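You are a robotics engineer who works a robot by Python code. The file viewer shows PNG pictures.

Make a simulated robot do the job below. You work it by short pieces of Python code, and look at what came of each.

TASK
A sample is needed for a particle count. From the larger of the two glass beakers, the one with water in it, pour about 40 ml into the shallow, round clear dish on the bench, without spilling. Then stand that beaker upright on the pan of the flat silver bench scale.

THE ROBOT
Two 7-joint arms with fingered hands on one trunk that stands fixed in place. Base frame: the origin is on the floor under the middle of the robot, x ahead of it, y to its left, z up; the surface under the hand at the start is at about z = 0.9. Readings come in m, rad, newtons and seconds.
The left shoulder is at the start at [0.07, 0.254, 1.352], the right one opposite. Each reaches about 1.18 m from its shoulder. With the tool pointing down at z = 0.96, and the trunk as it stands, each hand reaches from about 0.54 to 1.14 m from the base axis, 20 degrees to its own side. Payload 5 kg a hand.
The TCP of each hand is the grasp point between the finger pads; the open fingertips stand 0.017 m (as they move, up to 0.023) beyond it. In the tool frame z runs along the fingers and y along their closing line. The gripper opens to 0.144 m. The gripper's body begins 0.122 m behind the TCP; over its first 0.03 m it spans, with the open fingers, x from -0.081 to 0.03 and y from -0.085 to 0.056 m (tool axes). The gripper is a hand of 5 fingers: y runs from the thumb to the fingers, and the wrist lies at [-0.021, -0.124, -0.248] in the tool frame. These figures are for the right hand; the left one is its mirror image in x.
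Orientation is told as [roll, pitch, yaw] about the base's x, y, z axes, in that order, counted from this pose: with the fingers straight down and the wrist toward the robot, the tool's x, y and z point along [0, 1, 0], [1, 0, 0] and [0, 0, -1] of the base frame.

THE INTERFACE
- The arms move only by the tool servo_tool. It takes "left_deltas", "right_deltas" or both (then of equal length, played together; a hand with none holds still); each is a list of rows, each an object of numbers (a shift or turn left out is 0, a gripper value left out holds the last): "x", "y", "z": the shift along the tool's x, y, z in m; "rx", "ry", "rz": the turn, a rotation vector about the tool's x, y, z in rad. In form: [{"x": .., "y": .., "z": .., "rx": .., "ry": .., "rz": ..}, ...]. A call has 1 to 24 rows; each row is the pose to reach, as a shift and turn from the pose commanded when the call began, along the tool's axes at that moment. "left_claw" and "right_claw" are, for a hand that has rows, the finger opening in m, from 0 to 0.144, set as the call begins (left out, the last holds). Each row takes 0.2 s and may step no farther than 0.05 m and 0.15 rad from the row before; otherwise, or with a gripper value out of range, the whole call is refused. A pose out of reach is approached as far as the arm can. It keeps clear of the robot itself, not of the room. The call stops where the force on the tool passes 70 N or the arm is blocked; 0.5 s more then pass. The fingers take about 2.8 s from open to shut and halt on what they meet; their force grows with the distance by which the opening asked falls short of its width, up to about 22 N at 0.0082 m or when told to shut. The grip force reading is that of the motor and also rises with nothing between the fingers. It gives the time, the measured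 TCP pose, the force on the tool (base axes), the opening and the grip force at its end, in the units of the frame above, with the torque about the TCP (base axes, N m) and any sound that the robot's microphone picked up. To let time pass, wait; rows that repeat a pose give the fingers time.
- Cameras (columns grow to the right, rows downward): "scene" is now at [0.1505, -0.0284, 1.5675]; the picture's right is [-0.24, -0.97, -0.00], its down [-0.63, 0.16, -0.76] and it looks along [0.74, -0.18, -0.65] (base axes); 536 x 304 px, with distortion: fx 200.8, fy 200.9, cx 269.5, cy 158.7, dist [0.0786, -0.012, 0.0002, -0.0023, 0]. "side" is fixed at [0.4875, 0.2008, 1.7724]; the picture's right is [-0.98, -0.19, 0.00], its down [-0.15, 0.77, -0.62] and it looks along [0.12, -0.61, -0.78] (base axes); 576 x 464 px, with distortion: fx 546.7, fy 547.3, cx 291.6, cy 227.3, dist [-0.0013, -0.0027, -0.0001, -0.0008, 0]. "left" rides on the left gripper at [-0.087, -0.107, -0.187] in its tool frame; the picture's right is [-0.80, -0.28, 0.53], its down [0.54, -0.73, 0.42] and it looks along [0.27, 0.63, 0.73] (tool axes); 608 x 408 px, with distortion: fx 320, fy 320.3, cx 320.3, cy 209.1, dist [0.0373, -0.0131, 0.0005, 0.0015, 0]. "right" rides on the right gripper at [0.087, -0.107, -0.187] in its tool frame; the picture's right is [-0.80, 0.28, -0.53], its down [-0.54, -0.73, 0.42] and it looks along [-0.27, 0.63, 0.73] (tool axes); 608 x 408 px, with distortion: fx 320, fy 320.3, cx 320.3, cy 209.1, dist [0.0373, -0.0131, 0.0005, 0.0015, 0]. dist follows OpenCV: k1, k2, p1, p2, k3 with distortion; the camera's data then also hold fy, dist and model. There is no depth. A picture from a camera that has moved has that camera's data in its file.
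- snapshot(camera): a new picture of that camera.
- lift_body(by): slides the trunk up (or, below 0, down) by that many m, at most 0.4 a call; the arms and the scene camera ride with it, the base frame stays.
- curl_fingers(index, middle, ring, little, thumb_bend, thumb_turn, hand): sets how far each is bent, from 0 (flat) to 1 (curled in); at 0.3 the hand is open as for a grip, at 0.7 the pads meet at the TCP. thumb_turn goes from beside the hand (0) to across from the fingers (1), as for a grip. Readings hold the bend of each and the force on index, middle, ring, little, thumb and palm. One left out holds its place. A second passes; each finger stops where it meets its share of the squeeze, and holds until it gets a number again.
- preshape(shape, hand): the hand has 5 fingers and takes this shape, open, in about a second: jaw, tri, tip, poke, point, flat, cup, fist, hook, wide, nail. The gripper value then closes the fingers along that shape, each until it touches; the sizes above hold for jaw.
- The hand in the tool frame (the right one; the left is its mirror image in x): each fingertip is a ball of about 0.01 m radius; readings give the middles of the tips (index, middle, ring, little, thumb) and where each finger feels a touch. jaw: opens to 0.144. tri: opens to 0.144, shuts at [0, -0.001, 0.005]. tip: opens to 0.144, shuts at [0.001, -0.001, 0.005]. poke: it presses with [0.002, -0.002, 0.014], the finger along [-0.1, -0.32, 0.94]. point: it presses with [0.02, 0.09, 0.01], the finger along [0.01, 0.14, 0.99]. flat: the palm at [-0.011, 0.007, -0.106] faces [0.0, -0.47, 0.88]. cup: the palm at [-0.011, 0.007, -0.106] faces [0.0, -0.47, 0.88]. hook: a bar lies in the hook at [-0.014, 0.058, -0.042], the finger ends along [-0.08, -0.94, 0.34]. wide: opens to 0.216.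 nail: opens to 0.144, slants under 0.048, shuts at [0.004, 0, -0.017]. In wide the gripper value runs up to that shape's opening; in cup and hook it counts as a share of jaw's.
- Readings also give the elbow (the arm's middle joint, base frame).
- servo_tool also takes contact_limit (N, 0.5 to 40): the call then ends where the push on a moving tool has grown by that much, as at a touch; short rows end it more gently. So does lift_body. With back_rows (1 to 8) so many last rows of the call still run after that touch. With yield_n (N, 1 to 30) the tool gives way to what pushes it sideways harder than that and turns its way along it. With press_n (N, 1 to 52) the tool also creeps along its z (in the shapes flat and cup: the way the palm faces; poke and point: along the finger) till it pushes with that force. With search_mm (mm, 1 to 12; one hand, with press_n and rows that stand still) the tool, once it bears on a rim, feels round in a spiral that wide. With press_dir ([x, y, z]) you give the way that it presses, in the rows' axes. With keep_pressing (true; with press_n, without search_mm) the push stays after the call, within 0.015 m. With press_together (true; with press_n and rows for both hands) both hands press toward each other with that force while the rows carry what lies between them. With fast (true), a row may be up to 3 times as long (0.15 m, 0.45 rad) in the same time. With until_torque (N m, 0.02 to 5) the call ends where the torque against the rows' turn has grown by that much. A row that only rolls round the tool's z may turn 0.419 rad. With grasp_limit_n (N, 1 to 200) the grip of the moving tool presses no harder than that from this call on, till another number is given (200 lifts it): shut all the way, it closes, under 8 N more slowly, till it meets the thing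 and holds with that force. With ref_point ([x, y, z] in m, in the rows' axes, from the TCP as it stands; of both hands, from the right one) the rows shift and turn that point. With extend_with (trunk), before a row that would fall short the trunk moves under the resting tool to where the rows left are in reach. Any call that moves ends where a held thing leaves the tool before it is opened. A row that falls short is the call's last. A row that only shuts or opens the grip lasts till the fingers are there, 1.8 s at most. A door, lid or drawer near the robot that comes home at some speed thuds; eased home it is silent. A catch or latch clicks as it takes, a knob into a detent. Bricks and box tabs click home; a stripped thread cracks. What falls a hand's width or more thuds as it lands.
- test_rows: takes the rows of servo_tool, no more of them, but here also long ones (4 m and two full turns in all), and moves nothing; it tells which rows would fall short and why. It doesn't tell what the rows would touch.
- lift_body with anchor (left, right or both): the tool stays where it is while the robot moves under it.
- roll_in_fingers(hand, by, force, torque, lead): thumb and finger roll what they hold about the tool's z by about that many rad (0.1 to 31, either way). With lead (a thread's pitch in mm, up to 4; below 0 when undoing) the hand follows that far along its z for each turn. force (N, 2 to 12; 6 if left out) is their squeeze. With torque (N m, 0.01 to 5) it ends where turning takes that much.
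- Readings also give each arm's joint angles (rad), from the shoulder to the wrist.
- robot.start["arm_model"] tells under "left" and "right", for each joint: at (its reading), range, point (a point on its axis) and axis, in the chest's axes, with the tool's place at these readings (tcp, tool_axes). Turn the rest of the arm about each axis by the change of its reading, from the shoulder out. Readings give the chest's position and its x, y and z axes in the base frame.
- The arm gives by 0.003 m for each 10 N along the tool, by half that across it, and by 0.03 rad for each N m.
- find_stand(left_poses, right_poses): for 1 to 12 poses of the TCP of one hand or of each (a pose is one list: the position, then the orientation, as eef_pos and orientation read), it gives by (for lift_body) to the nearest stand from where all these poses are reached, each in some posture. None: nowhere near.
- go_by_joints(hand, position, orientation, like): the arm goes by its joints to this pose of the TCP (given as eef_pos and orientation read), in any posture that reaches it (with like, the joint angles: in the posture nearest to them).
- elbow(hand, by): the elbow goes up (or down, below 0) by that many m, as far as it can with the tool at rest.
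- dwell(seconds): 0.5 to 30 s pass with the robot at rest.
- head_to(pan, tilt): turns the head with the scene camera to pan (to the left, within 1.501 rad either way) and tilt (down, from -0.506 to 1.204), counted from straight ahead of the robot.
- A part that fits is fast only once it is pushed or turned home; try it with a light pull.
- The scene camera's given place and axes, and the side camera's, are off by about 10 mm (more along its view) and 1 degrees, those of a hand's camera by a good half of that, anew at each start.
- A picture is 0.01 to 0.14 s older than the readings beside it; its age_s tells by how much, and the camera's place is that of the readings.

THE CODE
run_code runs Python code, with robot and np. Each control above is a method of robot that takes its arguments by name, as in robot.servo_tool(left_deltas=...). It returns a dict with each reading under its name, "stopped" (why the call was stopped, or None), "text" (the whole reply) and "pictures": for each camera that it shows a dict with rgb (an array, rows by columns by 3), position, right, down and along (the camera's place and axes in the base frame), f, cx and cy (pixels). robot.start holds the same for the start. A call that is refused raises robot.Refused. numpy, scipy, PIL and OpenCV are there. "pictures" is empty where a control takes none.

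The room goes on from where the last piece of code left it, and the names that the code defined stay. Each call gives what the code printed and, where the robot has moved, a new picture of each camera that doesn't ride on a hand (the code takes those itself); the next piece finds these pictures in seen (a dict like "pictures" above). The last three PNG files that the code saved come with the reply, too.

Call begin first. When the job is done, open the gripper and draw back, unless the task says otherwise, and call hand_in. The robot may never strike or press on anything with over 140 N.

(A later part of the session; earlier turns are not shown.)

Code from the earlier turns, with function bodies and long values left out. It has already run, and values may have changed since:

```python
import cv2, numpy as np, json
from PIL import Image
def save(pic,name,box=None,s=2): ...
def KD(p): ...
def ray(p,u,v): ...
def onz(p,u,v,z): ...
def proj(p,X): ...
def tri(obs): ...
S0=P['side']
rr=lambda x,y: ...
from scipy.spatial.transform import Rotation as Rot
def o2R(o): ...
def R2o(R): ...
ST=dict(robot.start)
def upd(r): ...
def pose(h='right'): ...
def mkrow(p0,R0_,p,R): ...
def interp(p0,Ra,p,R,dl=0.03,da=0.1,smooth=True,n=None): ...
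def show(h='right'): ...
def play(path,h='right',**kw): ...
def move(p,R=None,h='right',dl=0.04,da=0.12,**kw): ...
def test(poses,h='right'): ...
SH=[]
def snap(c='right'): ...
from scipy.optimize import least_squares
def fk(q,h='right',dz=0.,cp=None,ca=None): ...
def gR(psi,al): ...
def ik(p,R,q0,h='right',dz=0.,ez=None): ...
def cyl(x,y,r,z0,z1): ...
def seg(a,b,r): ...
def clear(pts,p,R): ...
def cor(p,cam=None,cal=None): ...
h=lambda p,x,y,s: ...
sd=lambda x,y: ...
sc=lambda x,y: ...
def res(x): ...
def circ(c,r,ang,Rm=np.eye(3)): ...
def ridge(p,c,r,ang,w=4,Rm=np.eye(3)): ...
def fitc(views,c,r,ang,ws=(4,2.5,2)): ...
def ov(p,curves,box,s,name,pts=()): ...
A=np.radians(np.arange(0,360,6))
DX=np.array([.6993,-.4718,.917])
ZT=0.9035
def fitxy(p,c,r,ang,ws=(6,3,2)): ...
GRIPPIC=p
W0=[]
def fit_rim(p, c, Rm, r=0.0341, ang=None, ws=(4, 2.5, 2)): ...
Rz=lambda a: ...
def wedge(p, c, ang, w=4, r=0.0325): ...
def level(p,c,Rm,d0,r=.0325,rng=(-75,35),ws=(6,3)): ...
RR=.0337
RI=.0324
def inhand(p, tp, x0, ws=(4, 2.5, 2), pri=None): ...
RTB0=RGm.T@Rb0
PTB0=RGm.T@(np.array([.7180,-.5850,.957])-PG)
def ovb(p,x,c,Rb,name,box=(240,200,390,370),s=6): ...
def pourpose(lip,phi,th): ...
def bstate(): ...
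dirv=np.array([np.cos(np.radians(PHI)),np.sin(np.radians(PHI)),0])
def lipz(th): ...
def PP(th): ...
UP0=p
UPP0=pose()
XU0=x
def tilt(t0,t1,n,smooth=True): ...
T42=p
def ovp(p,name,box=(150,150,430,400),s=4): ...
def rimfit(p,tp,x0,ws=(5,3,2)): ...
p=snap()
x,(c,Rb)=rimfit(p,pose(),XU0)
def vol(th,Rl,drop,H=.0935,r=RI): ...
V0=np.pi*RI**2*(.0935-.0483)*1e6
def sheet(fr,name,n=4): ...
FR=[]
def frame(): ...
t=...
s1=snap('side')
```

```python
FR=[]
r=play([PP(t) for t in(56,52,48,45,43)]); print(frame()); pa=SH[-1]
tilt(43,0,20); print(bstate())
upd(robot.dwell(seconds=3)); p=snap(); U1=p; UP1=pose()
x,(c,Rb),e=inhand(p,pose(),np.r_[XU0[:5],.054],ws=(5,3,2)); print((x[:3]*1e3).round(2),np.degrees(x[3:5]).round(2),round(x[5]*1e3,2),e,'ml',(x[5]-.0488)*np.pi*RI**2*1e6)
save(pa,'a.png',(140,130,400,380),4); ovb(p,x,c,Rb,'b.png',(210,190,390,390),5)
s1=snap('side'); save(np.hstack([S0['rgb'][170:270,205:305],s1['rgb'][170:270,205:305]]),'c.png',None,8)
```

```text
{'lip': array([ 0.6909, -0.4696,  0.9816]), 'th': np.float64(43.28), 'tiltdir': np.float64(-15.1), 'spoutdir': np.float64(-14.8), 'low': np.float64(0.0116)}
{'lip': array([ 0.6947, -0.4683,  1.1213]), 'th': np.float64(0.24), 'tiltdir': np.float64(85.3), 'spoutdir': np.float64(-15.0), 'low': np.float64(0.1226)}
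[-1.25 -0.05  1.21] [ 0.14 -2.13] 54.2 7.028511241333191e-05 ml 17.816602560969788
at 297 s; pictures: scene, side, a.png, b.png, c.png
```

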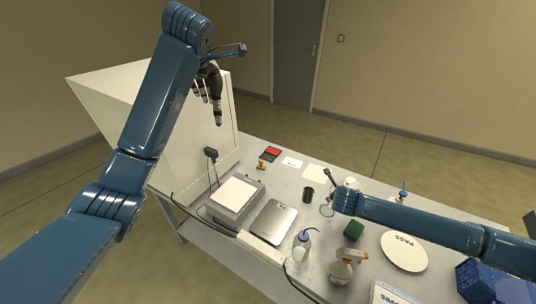

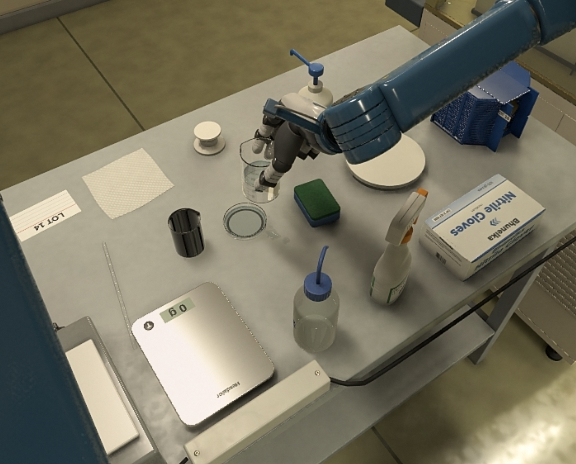

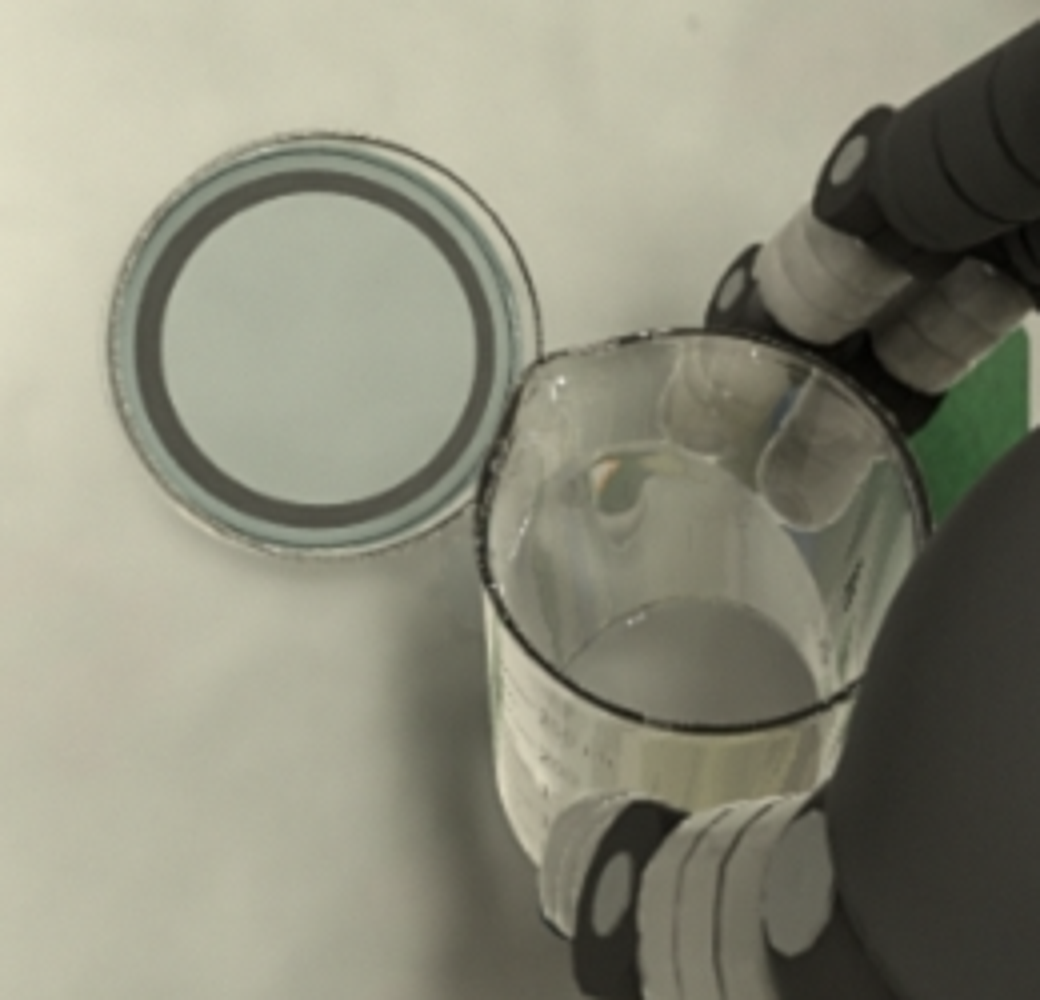

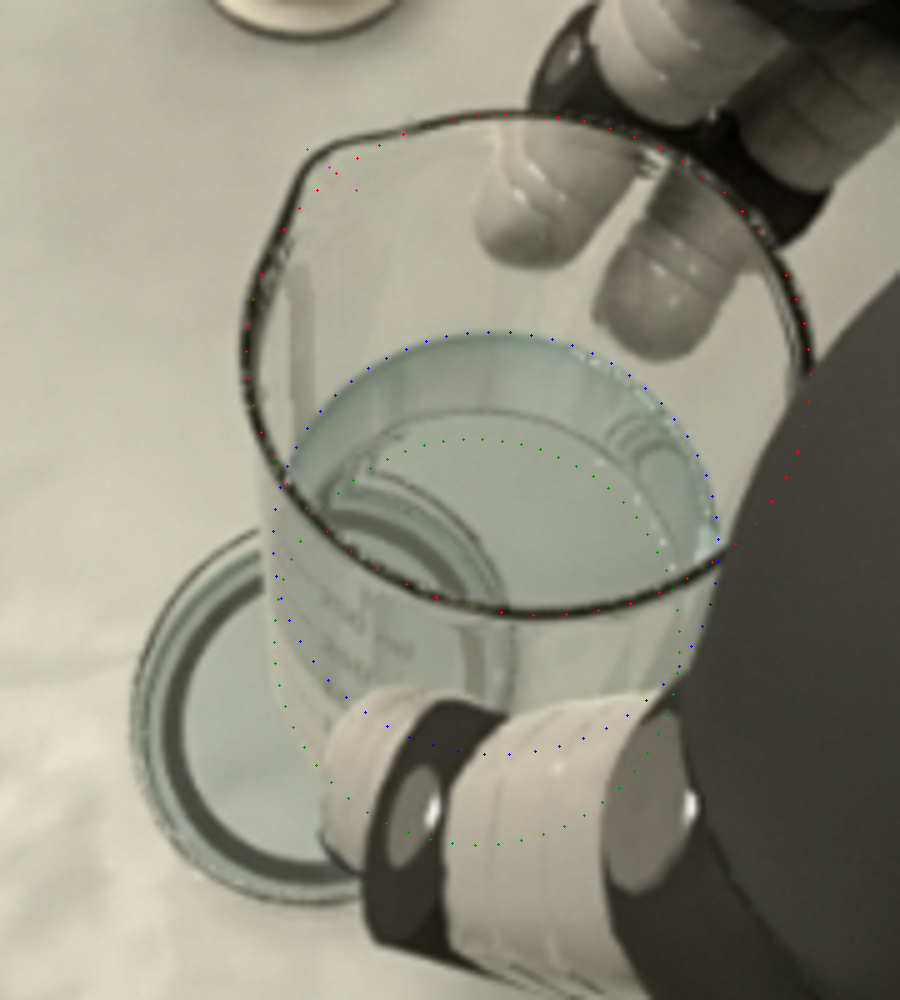

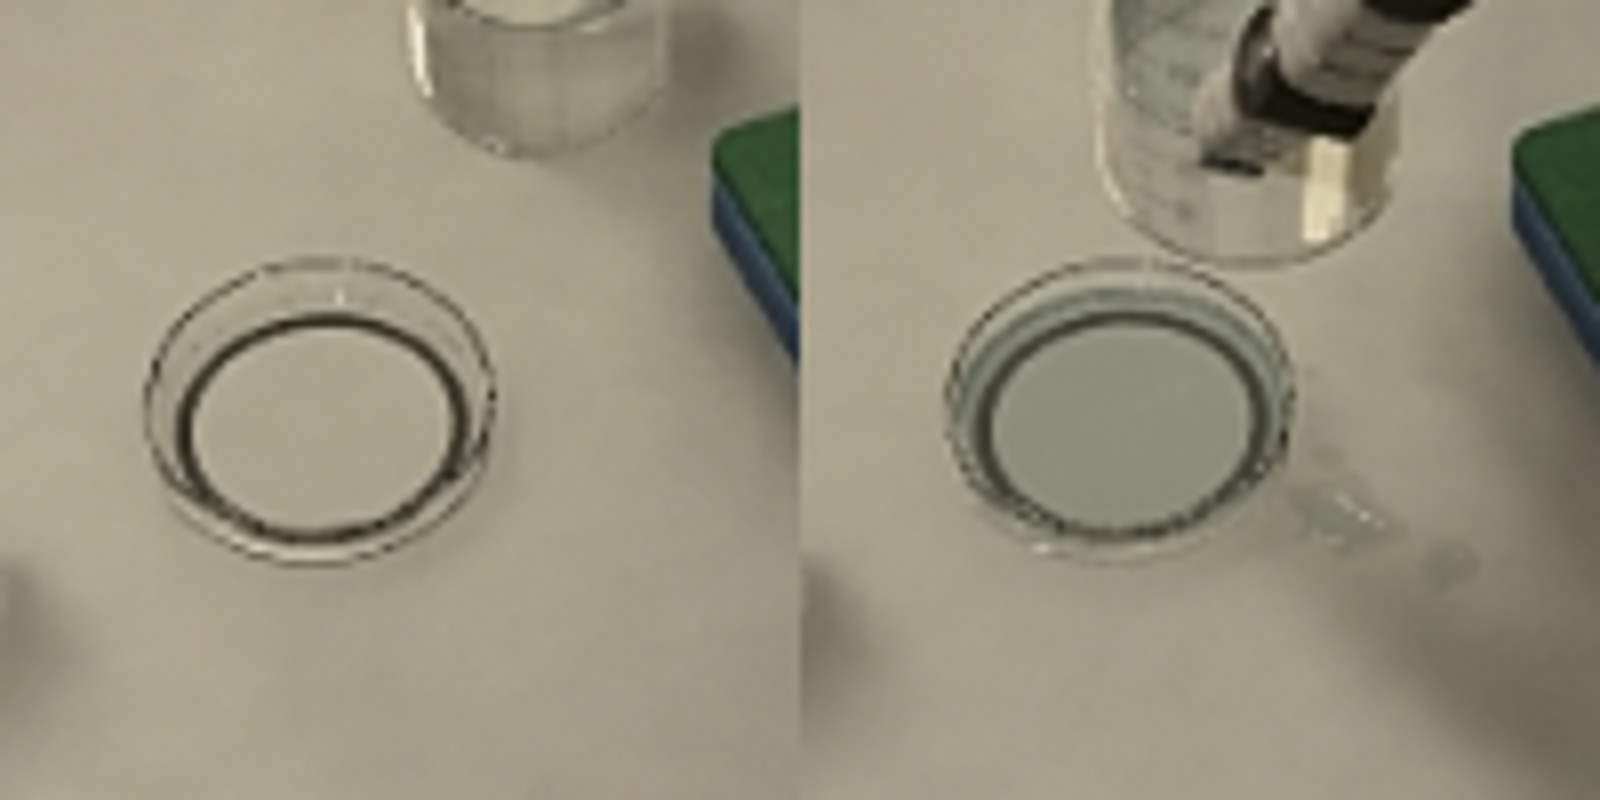

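```python
W1=[]
for i in range(5):
    r=upd(robot.dwell(seconds=30)); W1.append(r['right_mean force'])
print(np.array(W1)[:,2],np.mean(W1,0)-np.mean(W0,0))
p=snap(); x,(c,Rb),e=inhand(p,pose(),np.r_[XU0[:5],.054],ws=(5,3,2)); print((x[:3]*1e3).round(2),np.degrees(x[3:5]).round(2),round(x[5]*1e3,2),e,'ml',(x[5]-.0488)*np.pi*RI**2*1e6)
save(np.hstack([UP0['rgb'][190:380,235:395],p['rgb'][190:380,235:395]]),'a.png',None,5)
p_,R_=PP(0)
move(p_+[-.0,-.11,0.0],R_,dl=.015); upd(robot.dwell(seconds=1)); p=snap(); save(p,'b.png',(0,200,330,408),4)
s1=snap('side'); save(s1,'c.png',(210,185,310,265),10)
for u,v in((1345,515),(1452,562),(1325,455)): print(onz(cor(s1),205+(u-800)/8,170+v/8,ZT).round(3))
```

```text
[-2.18 -2.26 -2.24 -2.3  -2.32] [0.042 0.008 0.168]
[-1.33 -0.29  0.78] [ 0.2  -2.28] 54.14 0.00010440749289390011 ml 17.600459543036948
right t 449.7 pos [0.6512, -0.5728, 1.0865] ori [0.525, -0.005, -1.41] F [-0.4, -0.8, -1.9] w 0.0584 q [0.246, 1.236, -0.759, 1.967, 0.202, -1.293, 2.489] elb [0.137, -0.6895, 1.4374] stop None
[ 0.638 -0.454  0.904]
[ 0.609 -0.444  0.904]
[ 0.647 -0.471  0.904]
at 451 s; pictures: scene, side, a.png, b.png, c.png
```

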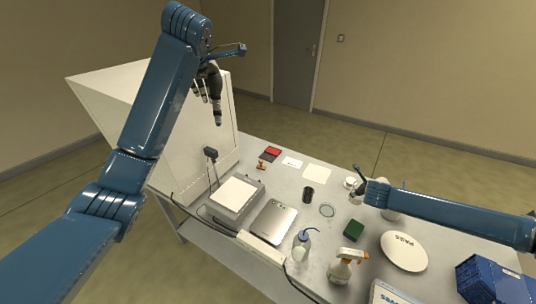

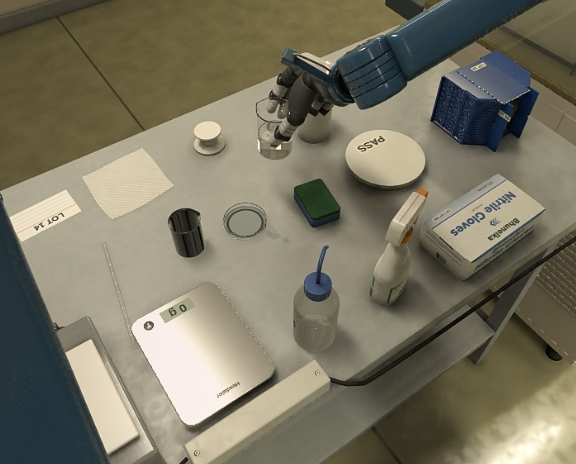

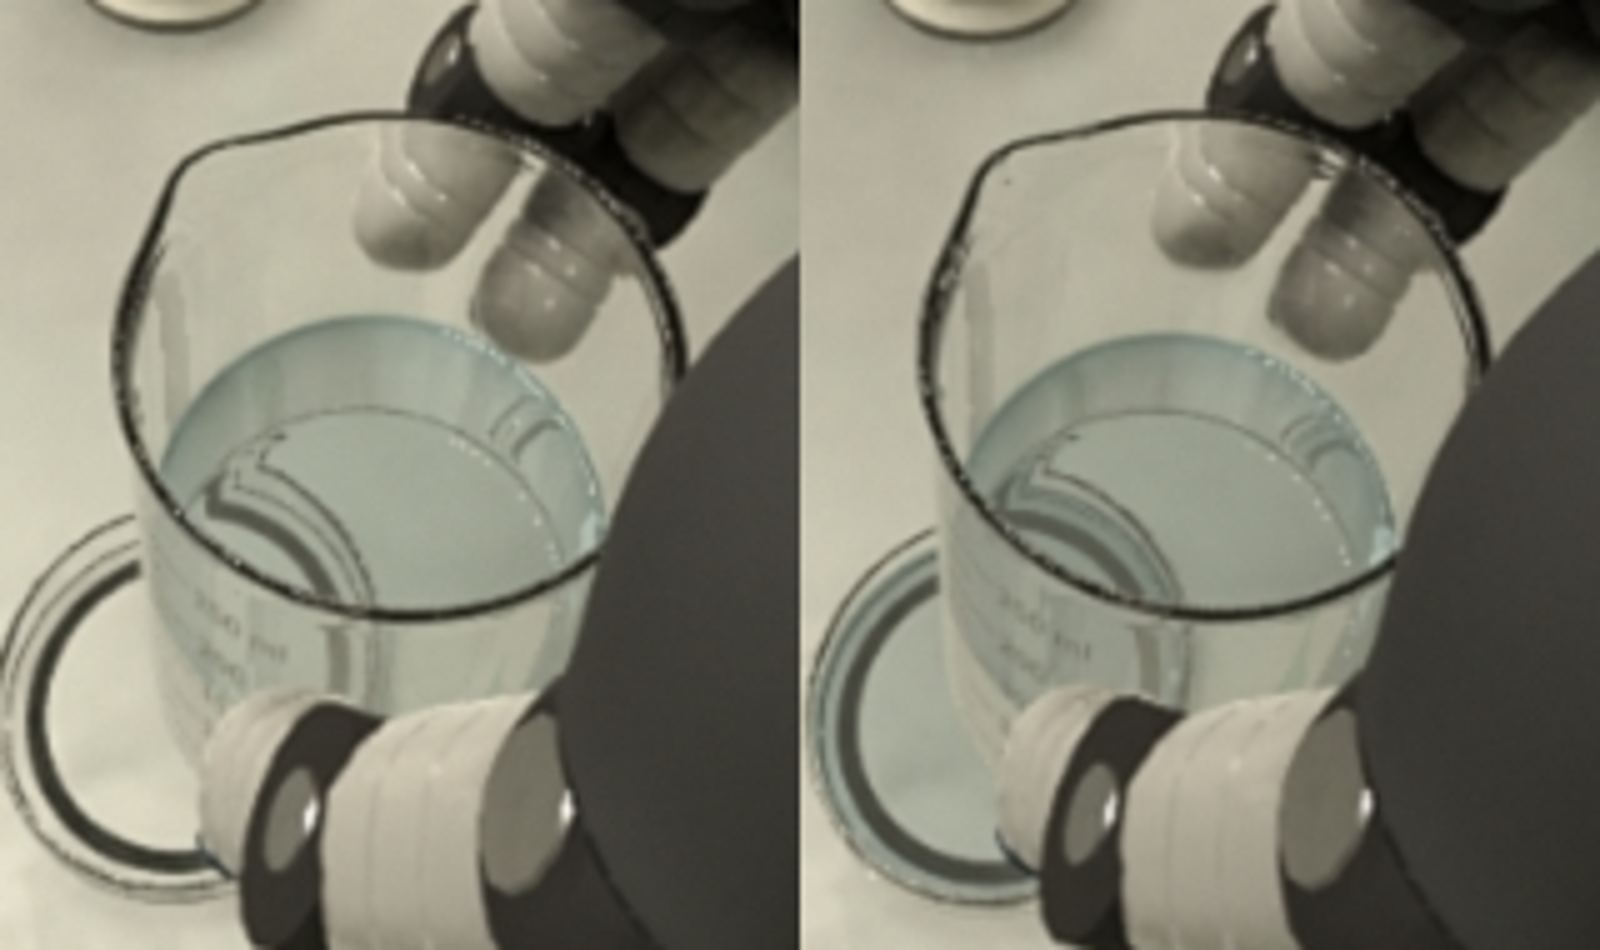

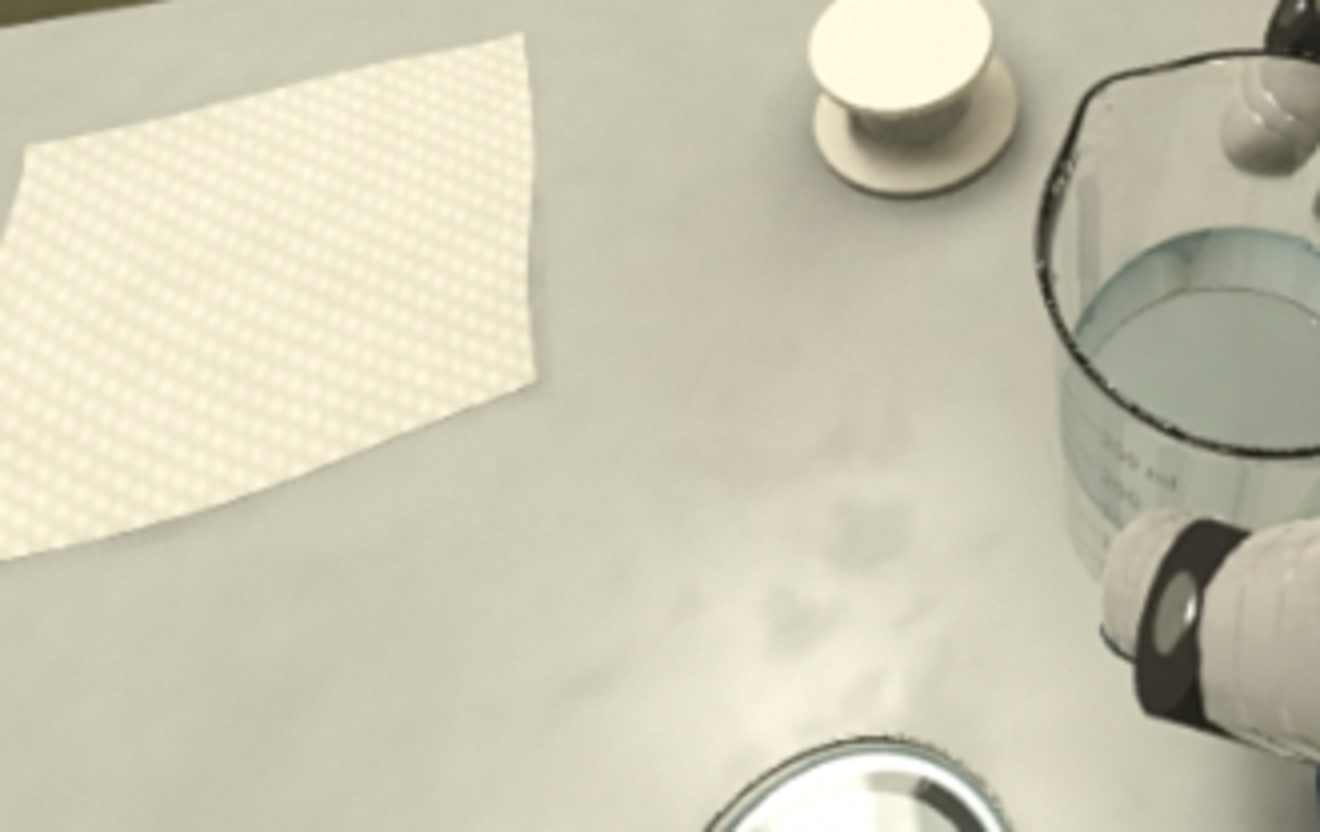

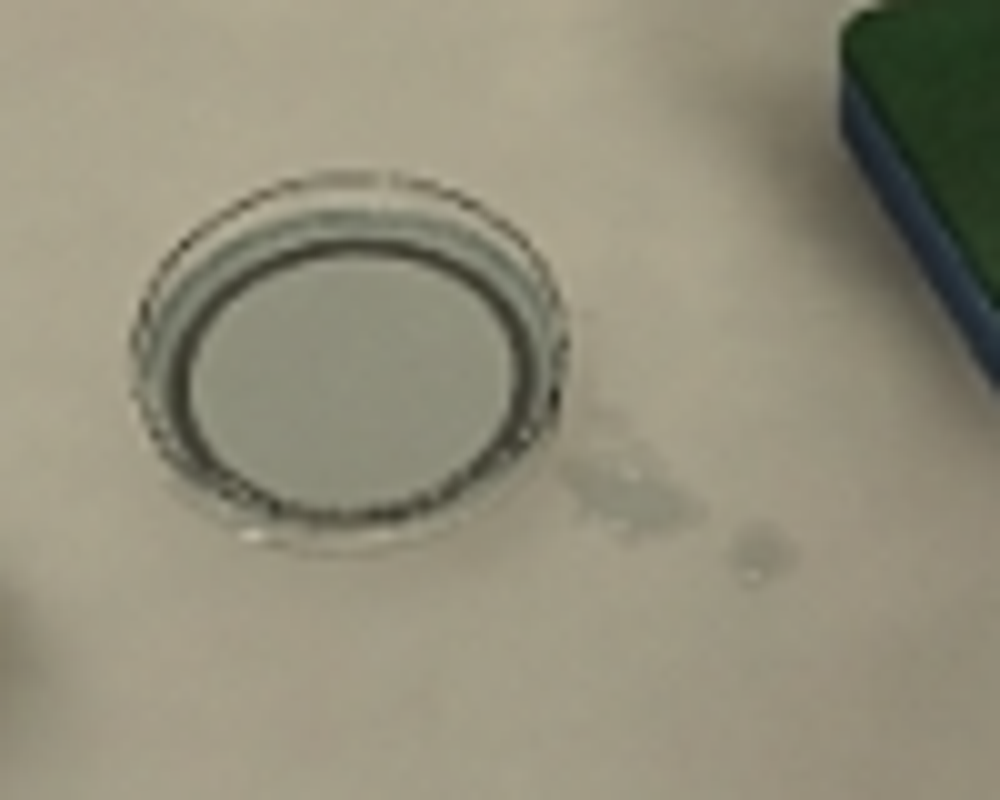

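```python
from scipy.optimize import brentq
TH=np.arange(40,75,.25); VT=np.array([V0-vol(t-2,.0375,.001) for t in TH])
def sim(ts,ths,V,off,k,n,T=None,trace=False):
    out=[]
    for t in np.arange(ts[0],T or ts[-1],.01):
        th=np.interp(t,ts,ths); E=max(0,np.interp(th,TH,VT)-off-V); Q=k*(E/20)**n; V+=Q*.01; out.append((t,V,Q))
    return np.array(out) if trace else V
t1=[274.5,278.2,278.6,279.1,279.5,279.9,280.3,280.8,281.2,288.1,288.3,288.5]; a1=[55.1,55.1,55.9,55.9,57.1,57.1,58.1,58.1,58.8,58.8,56,52]
MOD=[]
for n,k in((2,3),(2,4.4),(2,7),(1.5,4),(1.5,7),(1.5,11),(2.5,4),(2.5,7)):
    off=brentq(lambda o:sim(t1,a1,0,o,k,n)-17.6,-20,30); tr=sim(t1,a1,0,off,k,n,trace=True); MOD.append((off,k,n))
    print(n,k,round(off,1),[round(float(np.interp(t,tr[:,0],tr[:,1])),1) for t in(278.7,279.7,280.4,281.3,282.2,283,284.6)])
for prof in([52,55,59,62,63.2,63.6,64,64.3,64.6,64.9,65.1,65.3,62,57,52,48,45],[52,55,59,62,63,63.3,63.6,63.9,64.1,64.3,64.5,64.6,64.7,64.8,62,57,52,48,45],[52,55,59,62,63,63.2,63.4,63.6,63.8,64,64,64,64,64,64,61.5,57,52,48,45]):
    ts=np.arange(len(prof))*.2
    print([ (round(sim(ts,prof,17.6,*m),1),round(sim(ts,prof,17.6,*m,trace=True)[:,2].max())) for m in MOD])
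```

```text
2 3 3.5 [0.9, 2.0, 3.6, 6.3, 9.1, 11.0, 13.8]
2 4.4 5.9 [0.5, 1.6, 3.4, 6.5, 9.5, 11.5, 14.2]
2 7 8.2 [0.1, 1.3, 3.5, 7.1, 10.3, 12.3, 14.8]
1.5 4 7.0 [0.5, 1.7, 3.3, 6.1, 8.9, 10.8, 13.8]
1.5 7 10.1 [0.1, 1.3, 3.4, 6.8, 10.0, 12.0, 14.7]
1.5 11 11.7 [0.0, 1.3, 3.9, 7.9, 11.3, 13.2, 15.5]
2.5 4 4.1 [0.5, 1.6, 3.5, 6.8, 9.9, 11.8, 14.4]
2.5 7 6.7 [0.2, 1.4, 3.7, 7.5, 10.7, 12.6, 15.0]
[(np.float64(33.3), 9), (np.float64(35.5), 11), (np.float64(38.5), 14), (np.float64(31.9), 8), (np.float64(35.9), 11), (np.float64(39.6), 15), (np.float64(37.8), 14), (np.float64(40.7), 18)]
[(np.float64(34.4), 8), (np.float64(36.5), 10), (np.float64(39.2), 13), (np.float64(33.2), 8), (np.float64(37.1), 10), (np.float64(40.5), 14), (np.float64(38.4), 13), (np.float64(41.0), 16)]
[(np.float64(33.8), 8), (np.float64(35.7), 10), (np.float64(38.0), 13), (np.float64(32.8), 7), (np.float64(36.3), 10), (np.float64(39.3), 14), (np.float64(37.3), 13), (np.float64(39.5), 16)]
at 451 s; pictures: none, as the robot has not moved
```

```python
PROF=[52,55,59,62.3,63.5,64,64.4,64.7,65,65.3,65.5,65.7,65.8,62,57,52,48,45]
ts=np.arange(len(PROF))*.2
print([(round(float(sim(ts,PROF,17.6,*m)),1),round(sim(ts,PROF,17.6,*m,trace=True)[:,2].max())) for m in MOD])
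LXY=DX*[1,1,0]+.003*dirv
def lipz(th):
    t=np.radians(th); base=ZT+max(.055,.095*np.cos(t)-.004*np.sin(t)+.015)
    return base+np.interp(th,[0,20,35,44,90],[.11,.065,.02,0,0])
test([PP(t) for t in(0,20,40,50,60,67)])
move(*PP(0),dl=.015,da=.06)
tilt(0,50,24); upd(robot.dwell(seconds=1.5)); print(bstate(),ST['right_finger forces'],ST['right_mean force']); show()
p=snap(); x,(c,Rb)=rimfit(p,pose(),XU0); print((x[:3]*1e3).round(2),np.degrees(x[3:5]).round(2))
ovp(p,'a.png',(140,130,400,380)); ovp(snap('side'),'b.png',(195,150,315,260),8);
```

```text
[(36.1, 10), (38.7, 12), (41.9, 15), (34.4, 9), (39.0, 12), (43.1, 16), (41.2, 15), (44.3, 20)]
every row is in reach
right fingertips at the last pose, as now bent (base frame): [[0.658, -0.494, 0.956], [0.637, -0.497, 0.97], [0.675, -0.494, 1.074], [0.664, -0.497, 1.089], [0.655, -0.42, 0.995]]
right t 453.3 pos [0.6624, -0.4625, 1.0891] ori [0.527, 0.001, -1.401] F [0.1, -0.1, -2.5] w 0.0582 q [0.332, 1.054, -0.815, 2.035, 0.126, -1.511, 2.463] elb [0.1762, -0.6488, 1.3721] stop None
{'lip': array([ 0.7005, -0.4719,  0.9765]), 'th': np.float64(49.79), 'tiltdir': np.float64(-15.1), 'spoutdir': np.float64(-15.2), 'low': np.float64(0.0146)} [10.4, 10.2, 0.0, 0.0, 19.5, 0.0] [-0.08, 0.15, -2.14]
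right t 460.1 pos [0.6482, -0.4594, 0.9851] ori [-0.297, 0.318, -1.551] F [0.1, -0.6, -3.2] w 0.0581 q [0.628, 0.792, -0.85, 1.426, 0.754, -1.798, 1.836] elb [0.2953, -0.5629, 1.3333] stop None
[ 0.36 -2.91 -0.09] [ 0.81 -3.54]
at 460 s; pictures: scene, side, a.png, b.png
```

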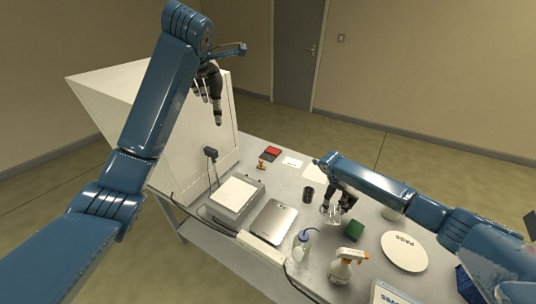

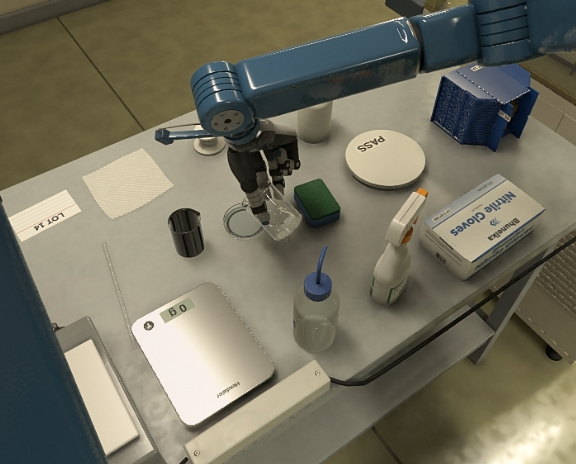

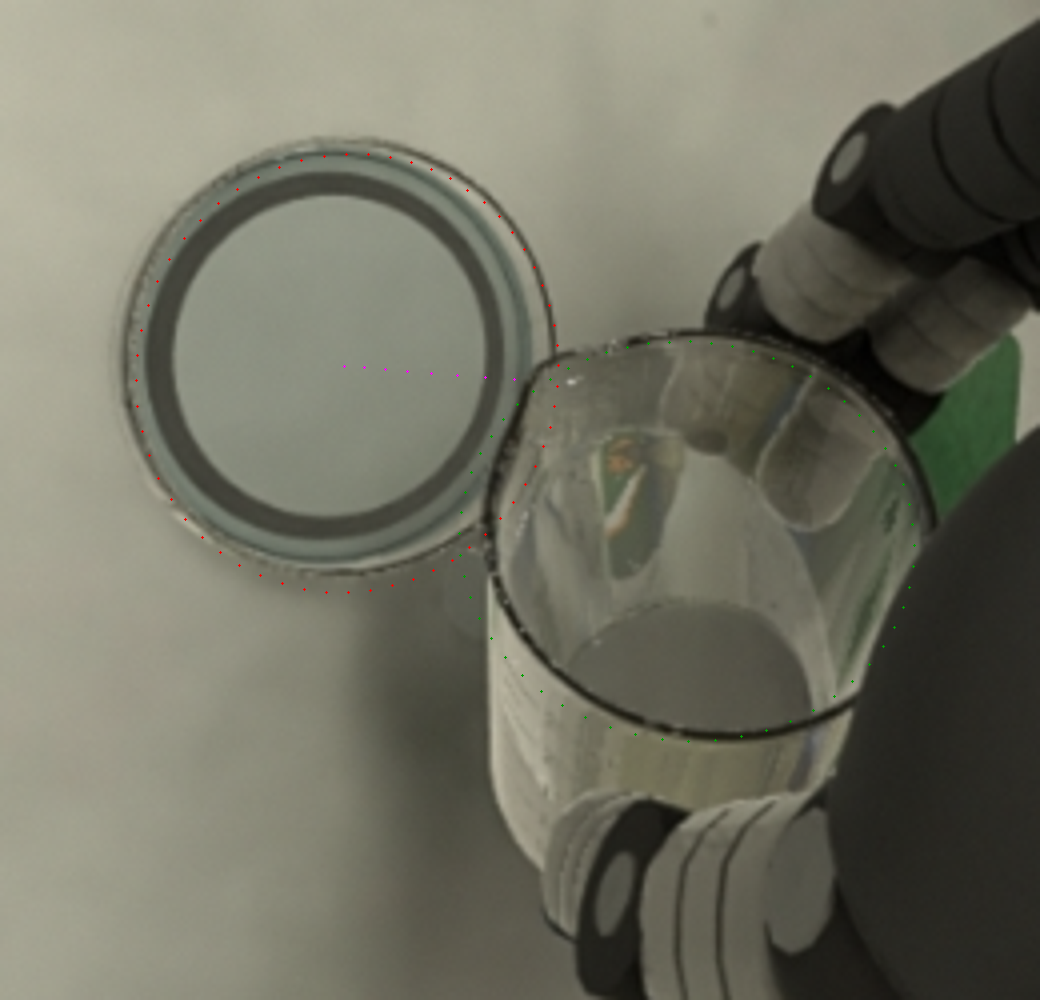

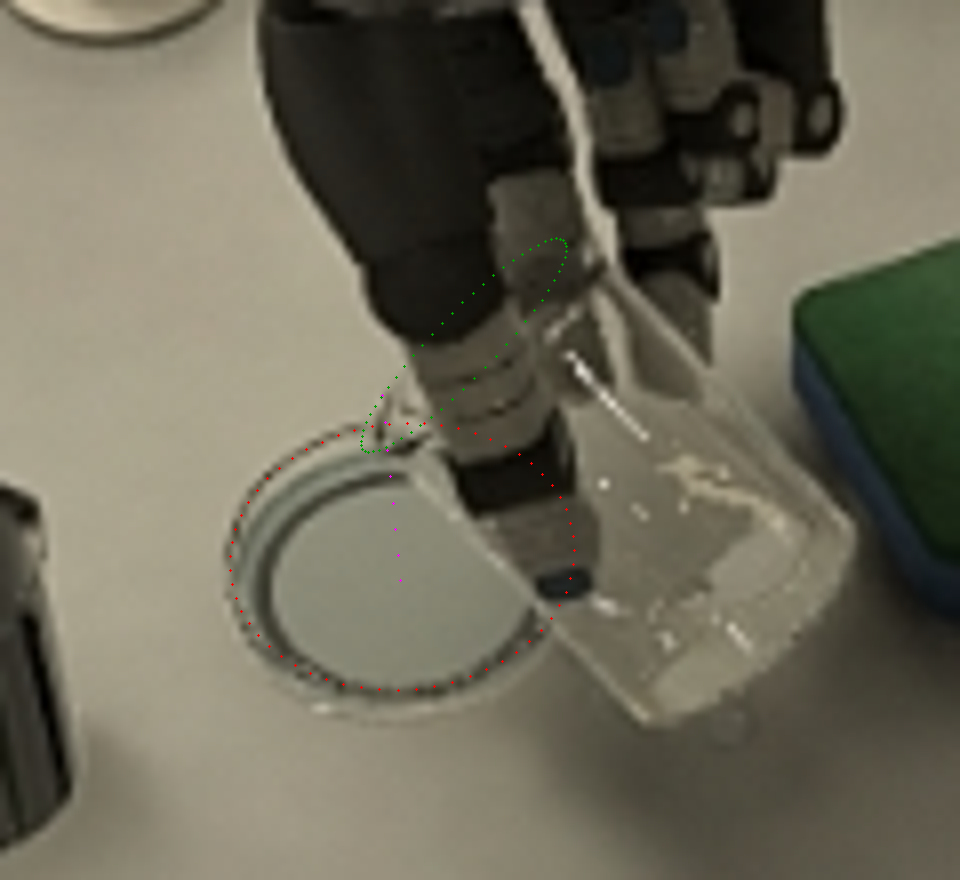

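```python
def tp_from(p):
    M=np.array([p['right'],p['down'],p['along']]).T; U,_,Vt=np.linalg.svd(M); M=U@Vt
    R_=M@MC.T; return np.array(p['position'])-R_@PC,R_
M=np.array([p['right'],p['down'],p['along']]).T; U,_,Vt=np.linalg.svd(M); M=U@Vt
P_,R_=pose(); MC=R_.T@M; PC=R_.T@(np.array(p['position'])-P_)
def rimfit2(p,x0=(0,0,0,0,-.03),ws=(6,4,2.5,2)):
    P_,R_=tp_from(p); pc=cor(p); x=np.array(x0,float)
    def model(x):
        Rb=R_@RTB0@Rot.from_rotvec([x[3],x[4],0]).as_matrix()
        g=P_+R_@(PTB0+RTB0@x[:3]); return g+.0426*Rb[:,2],Rb
    ang=np.radians(np.r_[np.arange(60,180,3),np.arange(236,252,3),np.arange(314,326,3)])
    for w in ws:
        c,Rb=model(x); e=ridge(p,c,RR,ang,w,Rb); D=np.array([ray(pc,*u)[1] for u in e])
        def f(x):
            c,Rb=model(x); n=Rb[:,2]; o=pc['position']
            Q=o+D*(((c-o)@n)/(D@n))[:,None]
            return np.r_[(np.linalg.norm(Q-c,axis=1)-RR)/.0003,(x[:3]-[-.0005,-.0005,-.0007])/.00003*[1,1,.1]]
        s=least_squares(f,x if w!=ws[0] else np.r_[-.0005,-.0005,-.0007,x[3:]],loss='soft_l1',x_scale=[.001]*3+[.02]*2); x=s.x
    return x,model(x),np.median(abs(s.fun))*.3
i0=[i for i,q in enumerate(SH) if q is GRIPPIC][0]
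for i in range(i0,len(SH)):
    q=SH[i]
    if q['cam']!='right': continue
    x,(c,Rb),e=rimfit2(q); Rn=tp_from(q)[1]@RTB0
    print(i,'nom',round(np.degrees(np.arccos(Rn[2,2])),1),'real',round(np.degrees(np.arccos(Rb[2,2])),1),(x[:3]*1e3).round(1),np.degrees(x[3:5]).round(2),round(e,2))
print(ST['right_fingertips'],ST['right_touch'])
```

```text
14 nom 0.1 real 1.0 [-0.5 -0.5  2.3] [1.07 0.13] 0.11
15 nom 0.1 real 1.6 [-0.5 -0.5  1.9] [ 1.29 -1.05] 0.1
17 nom 0.1 real 1.9 [-0.5 -0.5  2. ] [ 1.44 -1.33] 0.11
18 nom 0.2 real 1.6 [-0.5 -0.5  1.9] [ 1.27 -1.01] 0.11
19 nom 42.0 real 39.8 [-0.5 -0.5  2.1] [ 1.78 -2.17] 0.11
21 nom 42.0 real 39.8 [-0.5 -0.5  2.1] [ 1.76 -2.15] 0.1
23 nom 49.2 real 47.4 [-0.5 -0.5  2.6] [ 1.86 -1.82] 0.06
24 nom 51.0 real 49.1 [-0.5 -0.5  2.5] [ 1.87 -1.86] 0.1
25 nom 52.5 real 50.2 [-0.5 -0.5  2.3] [ 1.93 -2.31] 0.11
26 nom 54.0 real 51.6 [-0.5 -0.5  2.3] [ 1.95 -2.38] 0.11
27 nom 55.3 real 53.0 [-0.5 -0.5  2.3] [ 1.96 -2.4 ] 0.11
29 nom 55.3 real 52.9 [-0.5 -0.5  2.3] [ 1.96 -2.43] 0.11
30 nom 55.3 real 53.0 [-0.5 -0.5  2.2] [ 1.96 -2.37] 0.12
31 nom 55.3 real 52.9 [-0.5 -0.5  2.3] [ 1.96 -2.4 ] 0.11
32 nom 56.1 real 53.7 [-0.5 -0.5  2.2] [ 1.97 -2.37] 0.11
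33 nom 57.0 real 54.6 [-0.5 -0.5  2.2] [ 1.97 -2.38] 0.11
34 nom 58.2 real 55.8 [-0.5 -0.5  2.3] [ 1.96 -2.41] 0.09
35 nom 59.0 real 57.4 [-0.5 -0.5  2. ] [ 1.68 -1.55] 0.12
37 nom 58.9 real 57.3 [-0.5 -0.5  2. ] [ 1.65 -1.56] 0.1
38 nom 58.9 real 57.3 [-0.5 -0.5  2.1] [ 1.72 -1.55] 0.12
39 nom 58.9 real 57.3 [-0.5 -0.5  2.1] [ 1.74 -1.56] 0.11
40 nom 58.9 real 57.4 [-0.5 -0.5  2.1] [ 1.69 -1.52] 0.11
41 nom 43.4 real 42.0 [-0.5 -0.5  2.2] [ 2.14 -1.43] 0.08
42 nom 0.3 real 2.0 [-0.5 -0.5  2.5] [ 1.66 -1.47] 0.12
44 nom 0.3 real 2.4 [-0.5 -0.5  2. ] [ 2.03 -1.7 ] 0.14
45 nom 0.2 real 2.8 [-0.5 -0.5  2. ] [ 2.01 -2.11] 0.16
47 nom 49.8 real 46.5 [-0.5 -0.5  2.1] [ 2.72 -3.32] 0.1
[[0.0115, 0.0404, 0.0063], [-0.0136, 0.0388, 0.0066], [-0.0364, -0.0055, -0.0935], [-0.0522, -0.0081, -0.0994], [0.0002, -0.0427, 0.0043]] [[0.0102, 0.0335, 0.0054], [-0.0116, 0.0321, 0.0062], None, None, [-0.0004, -0.0346, 0.0047]]
at 460 s; pictures: none, as the robot has not moved
```

```python
import time
a1=np.array([52.9,52.9,53.7,53.7,54.6,54.6,55.8,55.8,57.35,57.35,54.5,50.5])+1.55
MOD=[]
for n,k in((2,4.4),(2,7),(1.5,7),(2.5,4)):
    MOD.append((brentq(lambda o:sim(t1,a1,0,o,k,n)-17.6,-20,30),k,n))
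OF,KK,NN=np.array(MOD).T
def simv(ts,ths,V=17.6):
    tt=np.arange(ts[0],ts[-1],.04); ve=np.interp(np.interp(tt,ts,ths),TH,VT); V=np.full(len(OF),V)
    for v in ve: V=V+KK*(np.maximum(0,v-OF-V)/20)**NN*.04
    return V
def realth(p):
    x,(c,Rb),e=rimfit2(p,ws=(6,3,2)); Rn=tp_from(p)[1]@RTB0
    return np.degrees(np.arccos(Rb[2,2])),np.degrees(np.arccos(Rn[2,2])),e
tilt(50,56.5,6); upd(robot.dwell(seconds=1)); FR=[]; frame()
tt0=time.time(); re,no,e=realth(SH[-1]); tc=time.time()-tt0; print('real',re,no,e,'compute',tc)
add=no-re-1.55; assert 0<add<3.5 and tc<.4
e0=re+1.55; up=[58,61.3,63.2,63.9]
play([PP(t+add) for t in up]); te=ST['clock']; w0=time.time()
frame(); w1=time.time(); re2,no2,e=realth(SH[-1]); add2=float(np.clip(no2-re2-1.55,add-1.2,add+1.2)); e2=no2-add2
ts=[te-1.0,te-.8,te-.6,te-.4,te-.2]; ths=[e0]+[t+(e2-63.9) for t in up]
tb=te+.2+(time.time()-w1)+.03+.27
best=None
for m in range(0,12):
    seq=[min(66,max(e2,63.9)+.35*(i+1)) for i in range(m)]; last=seq[-1] if seq else e2
    seq+= [last-3.5,last-8.5,last-13.5]
    V=simv(ts+[tb]+[tb+.2*(i+1) for i in range(len(seq))],ths+[e2]+seq).mean()
    if best is None or abs(V-41)<abs(best[0]-41): best=(V,seq)
    if V>41: break
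r=play([PP(t+add2) for t in best[1]+[48,45,43]]); tend=ST['clock']; frame(); pa=SH[-1]
print(re2,no2,e,add,add2,best,te,tb,tend,tend-.2*(len(best[1])+3),r['stopped'])
tilt(43+add2,0,20); print(bstate())
upd(robot.dwell(seconds=4)); p=snap(); U2=p
x,(c,Rb),e=inhand(p,pose(),[-.001,0,0,.015,-.05,.060],ws=(6,4,2.5,2)); print((x[:3]*1e3).round(2),np.degrees(x[3:5]).round(2),round(x[5]*1e3,2),e,'ml',(x[5]-.0488)*np.pi*RI**2*1e6)
save(np.hstack(FR),'a.png',None,1.35); ovb(p,x,c,Rb,'b.png',(210,190,390,390),5)
s2=snap('side'); save(np.hstack([s1['rgb'][180:270,205:305],s2['rgb'][180:270,205:305]]),'c.png',None,8)
```

```text
real 53.28310985992425 56.43022674815716 0.1214698527508759 compute 0.07394123077392578
62.62948609776862 65.7938117173145 0.15172854366338198 1.597116888232908 1.6143256195458775 (np.float64(40.73615190792713), [np.float64(64.52948609776861), np.float64(64.87948609776862), np.float64(65.22948609776861), np.float64(65.57948609776862), np.float64(65.92948609776862), np.float64(62.42948609776862), np.float64(57.42948609776862), np.float64(52.42948609776862)]) 464.0 464.55843520164484 466.7 464.5 None
{'lip': array([ 0.7023, -0.4732,  1.1217]), 'th': np.float64(0.18), 'tiltdir': np.float64(-99.1), 'spoutdir': np.float64(-15.0), 'low': np.float64(0.123)}
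[0.65 1.14 1.24] [ 0.69 -2.55] 60.47 7.346836699110432e-05 ml 38.47528040988401
at 475 s; pictures: scene, side, a.png, b.png, c.png
```

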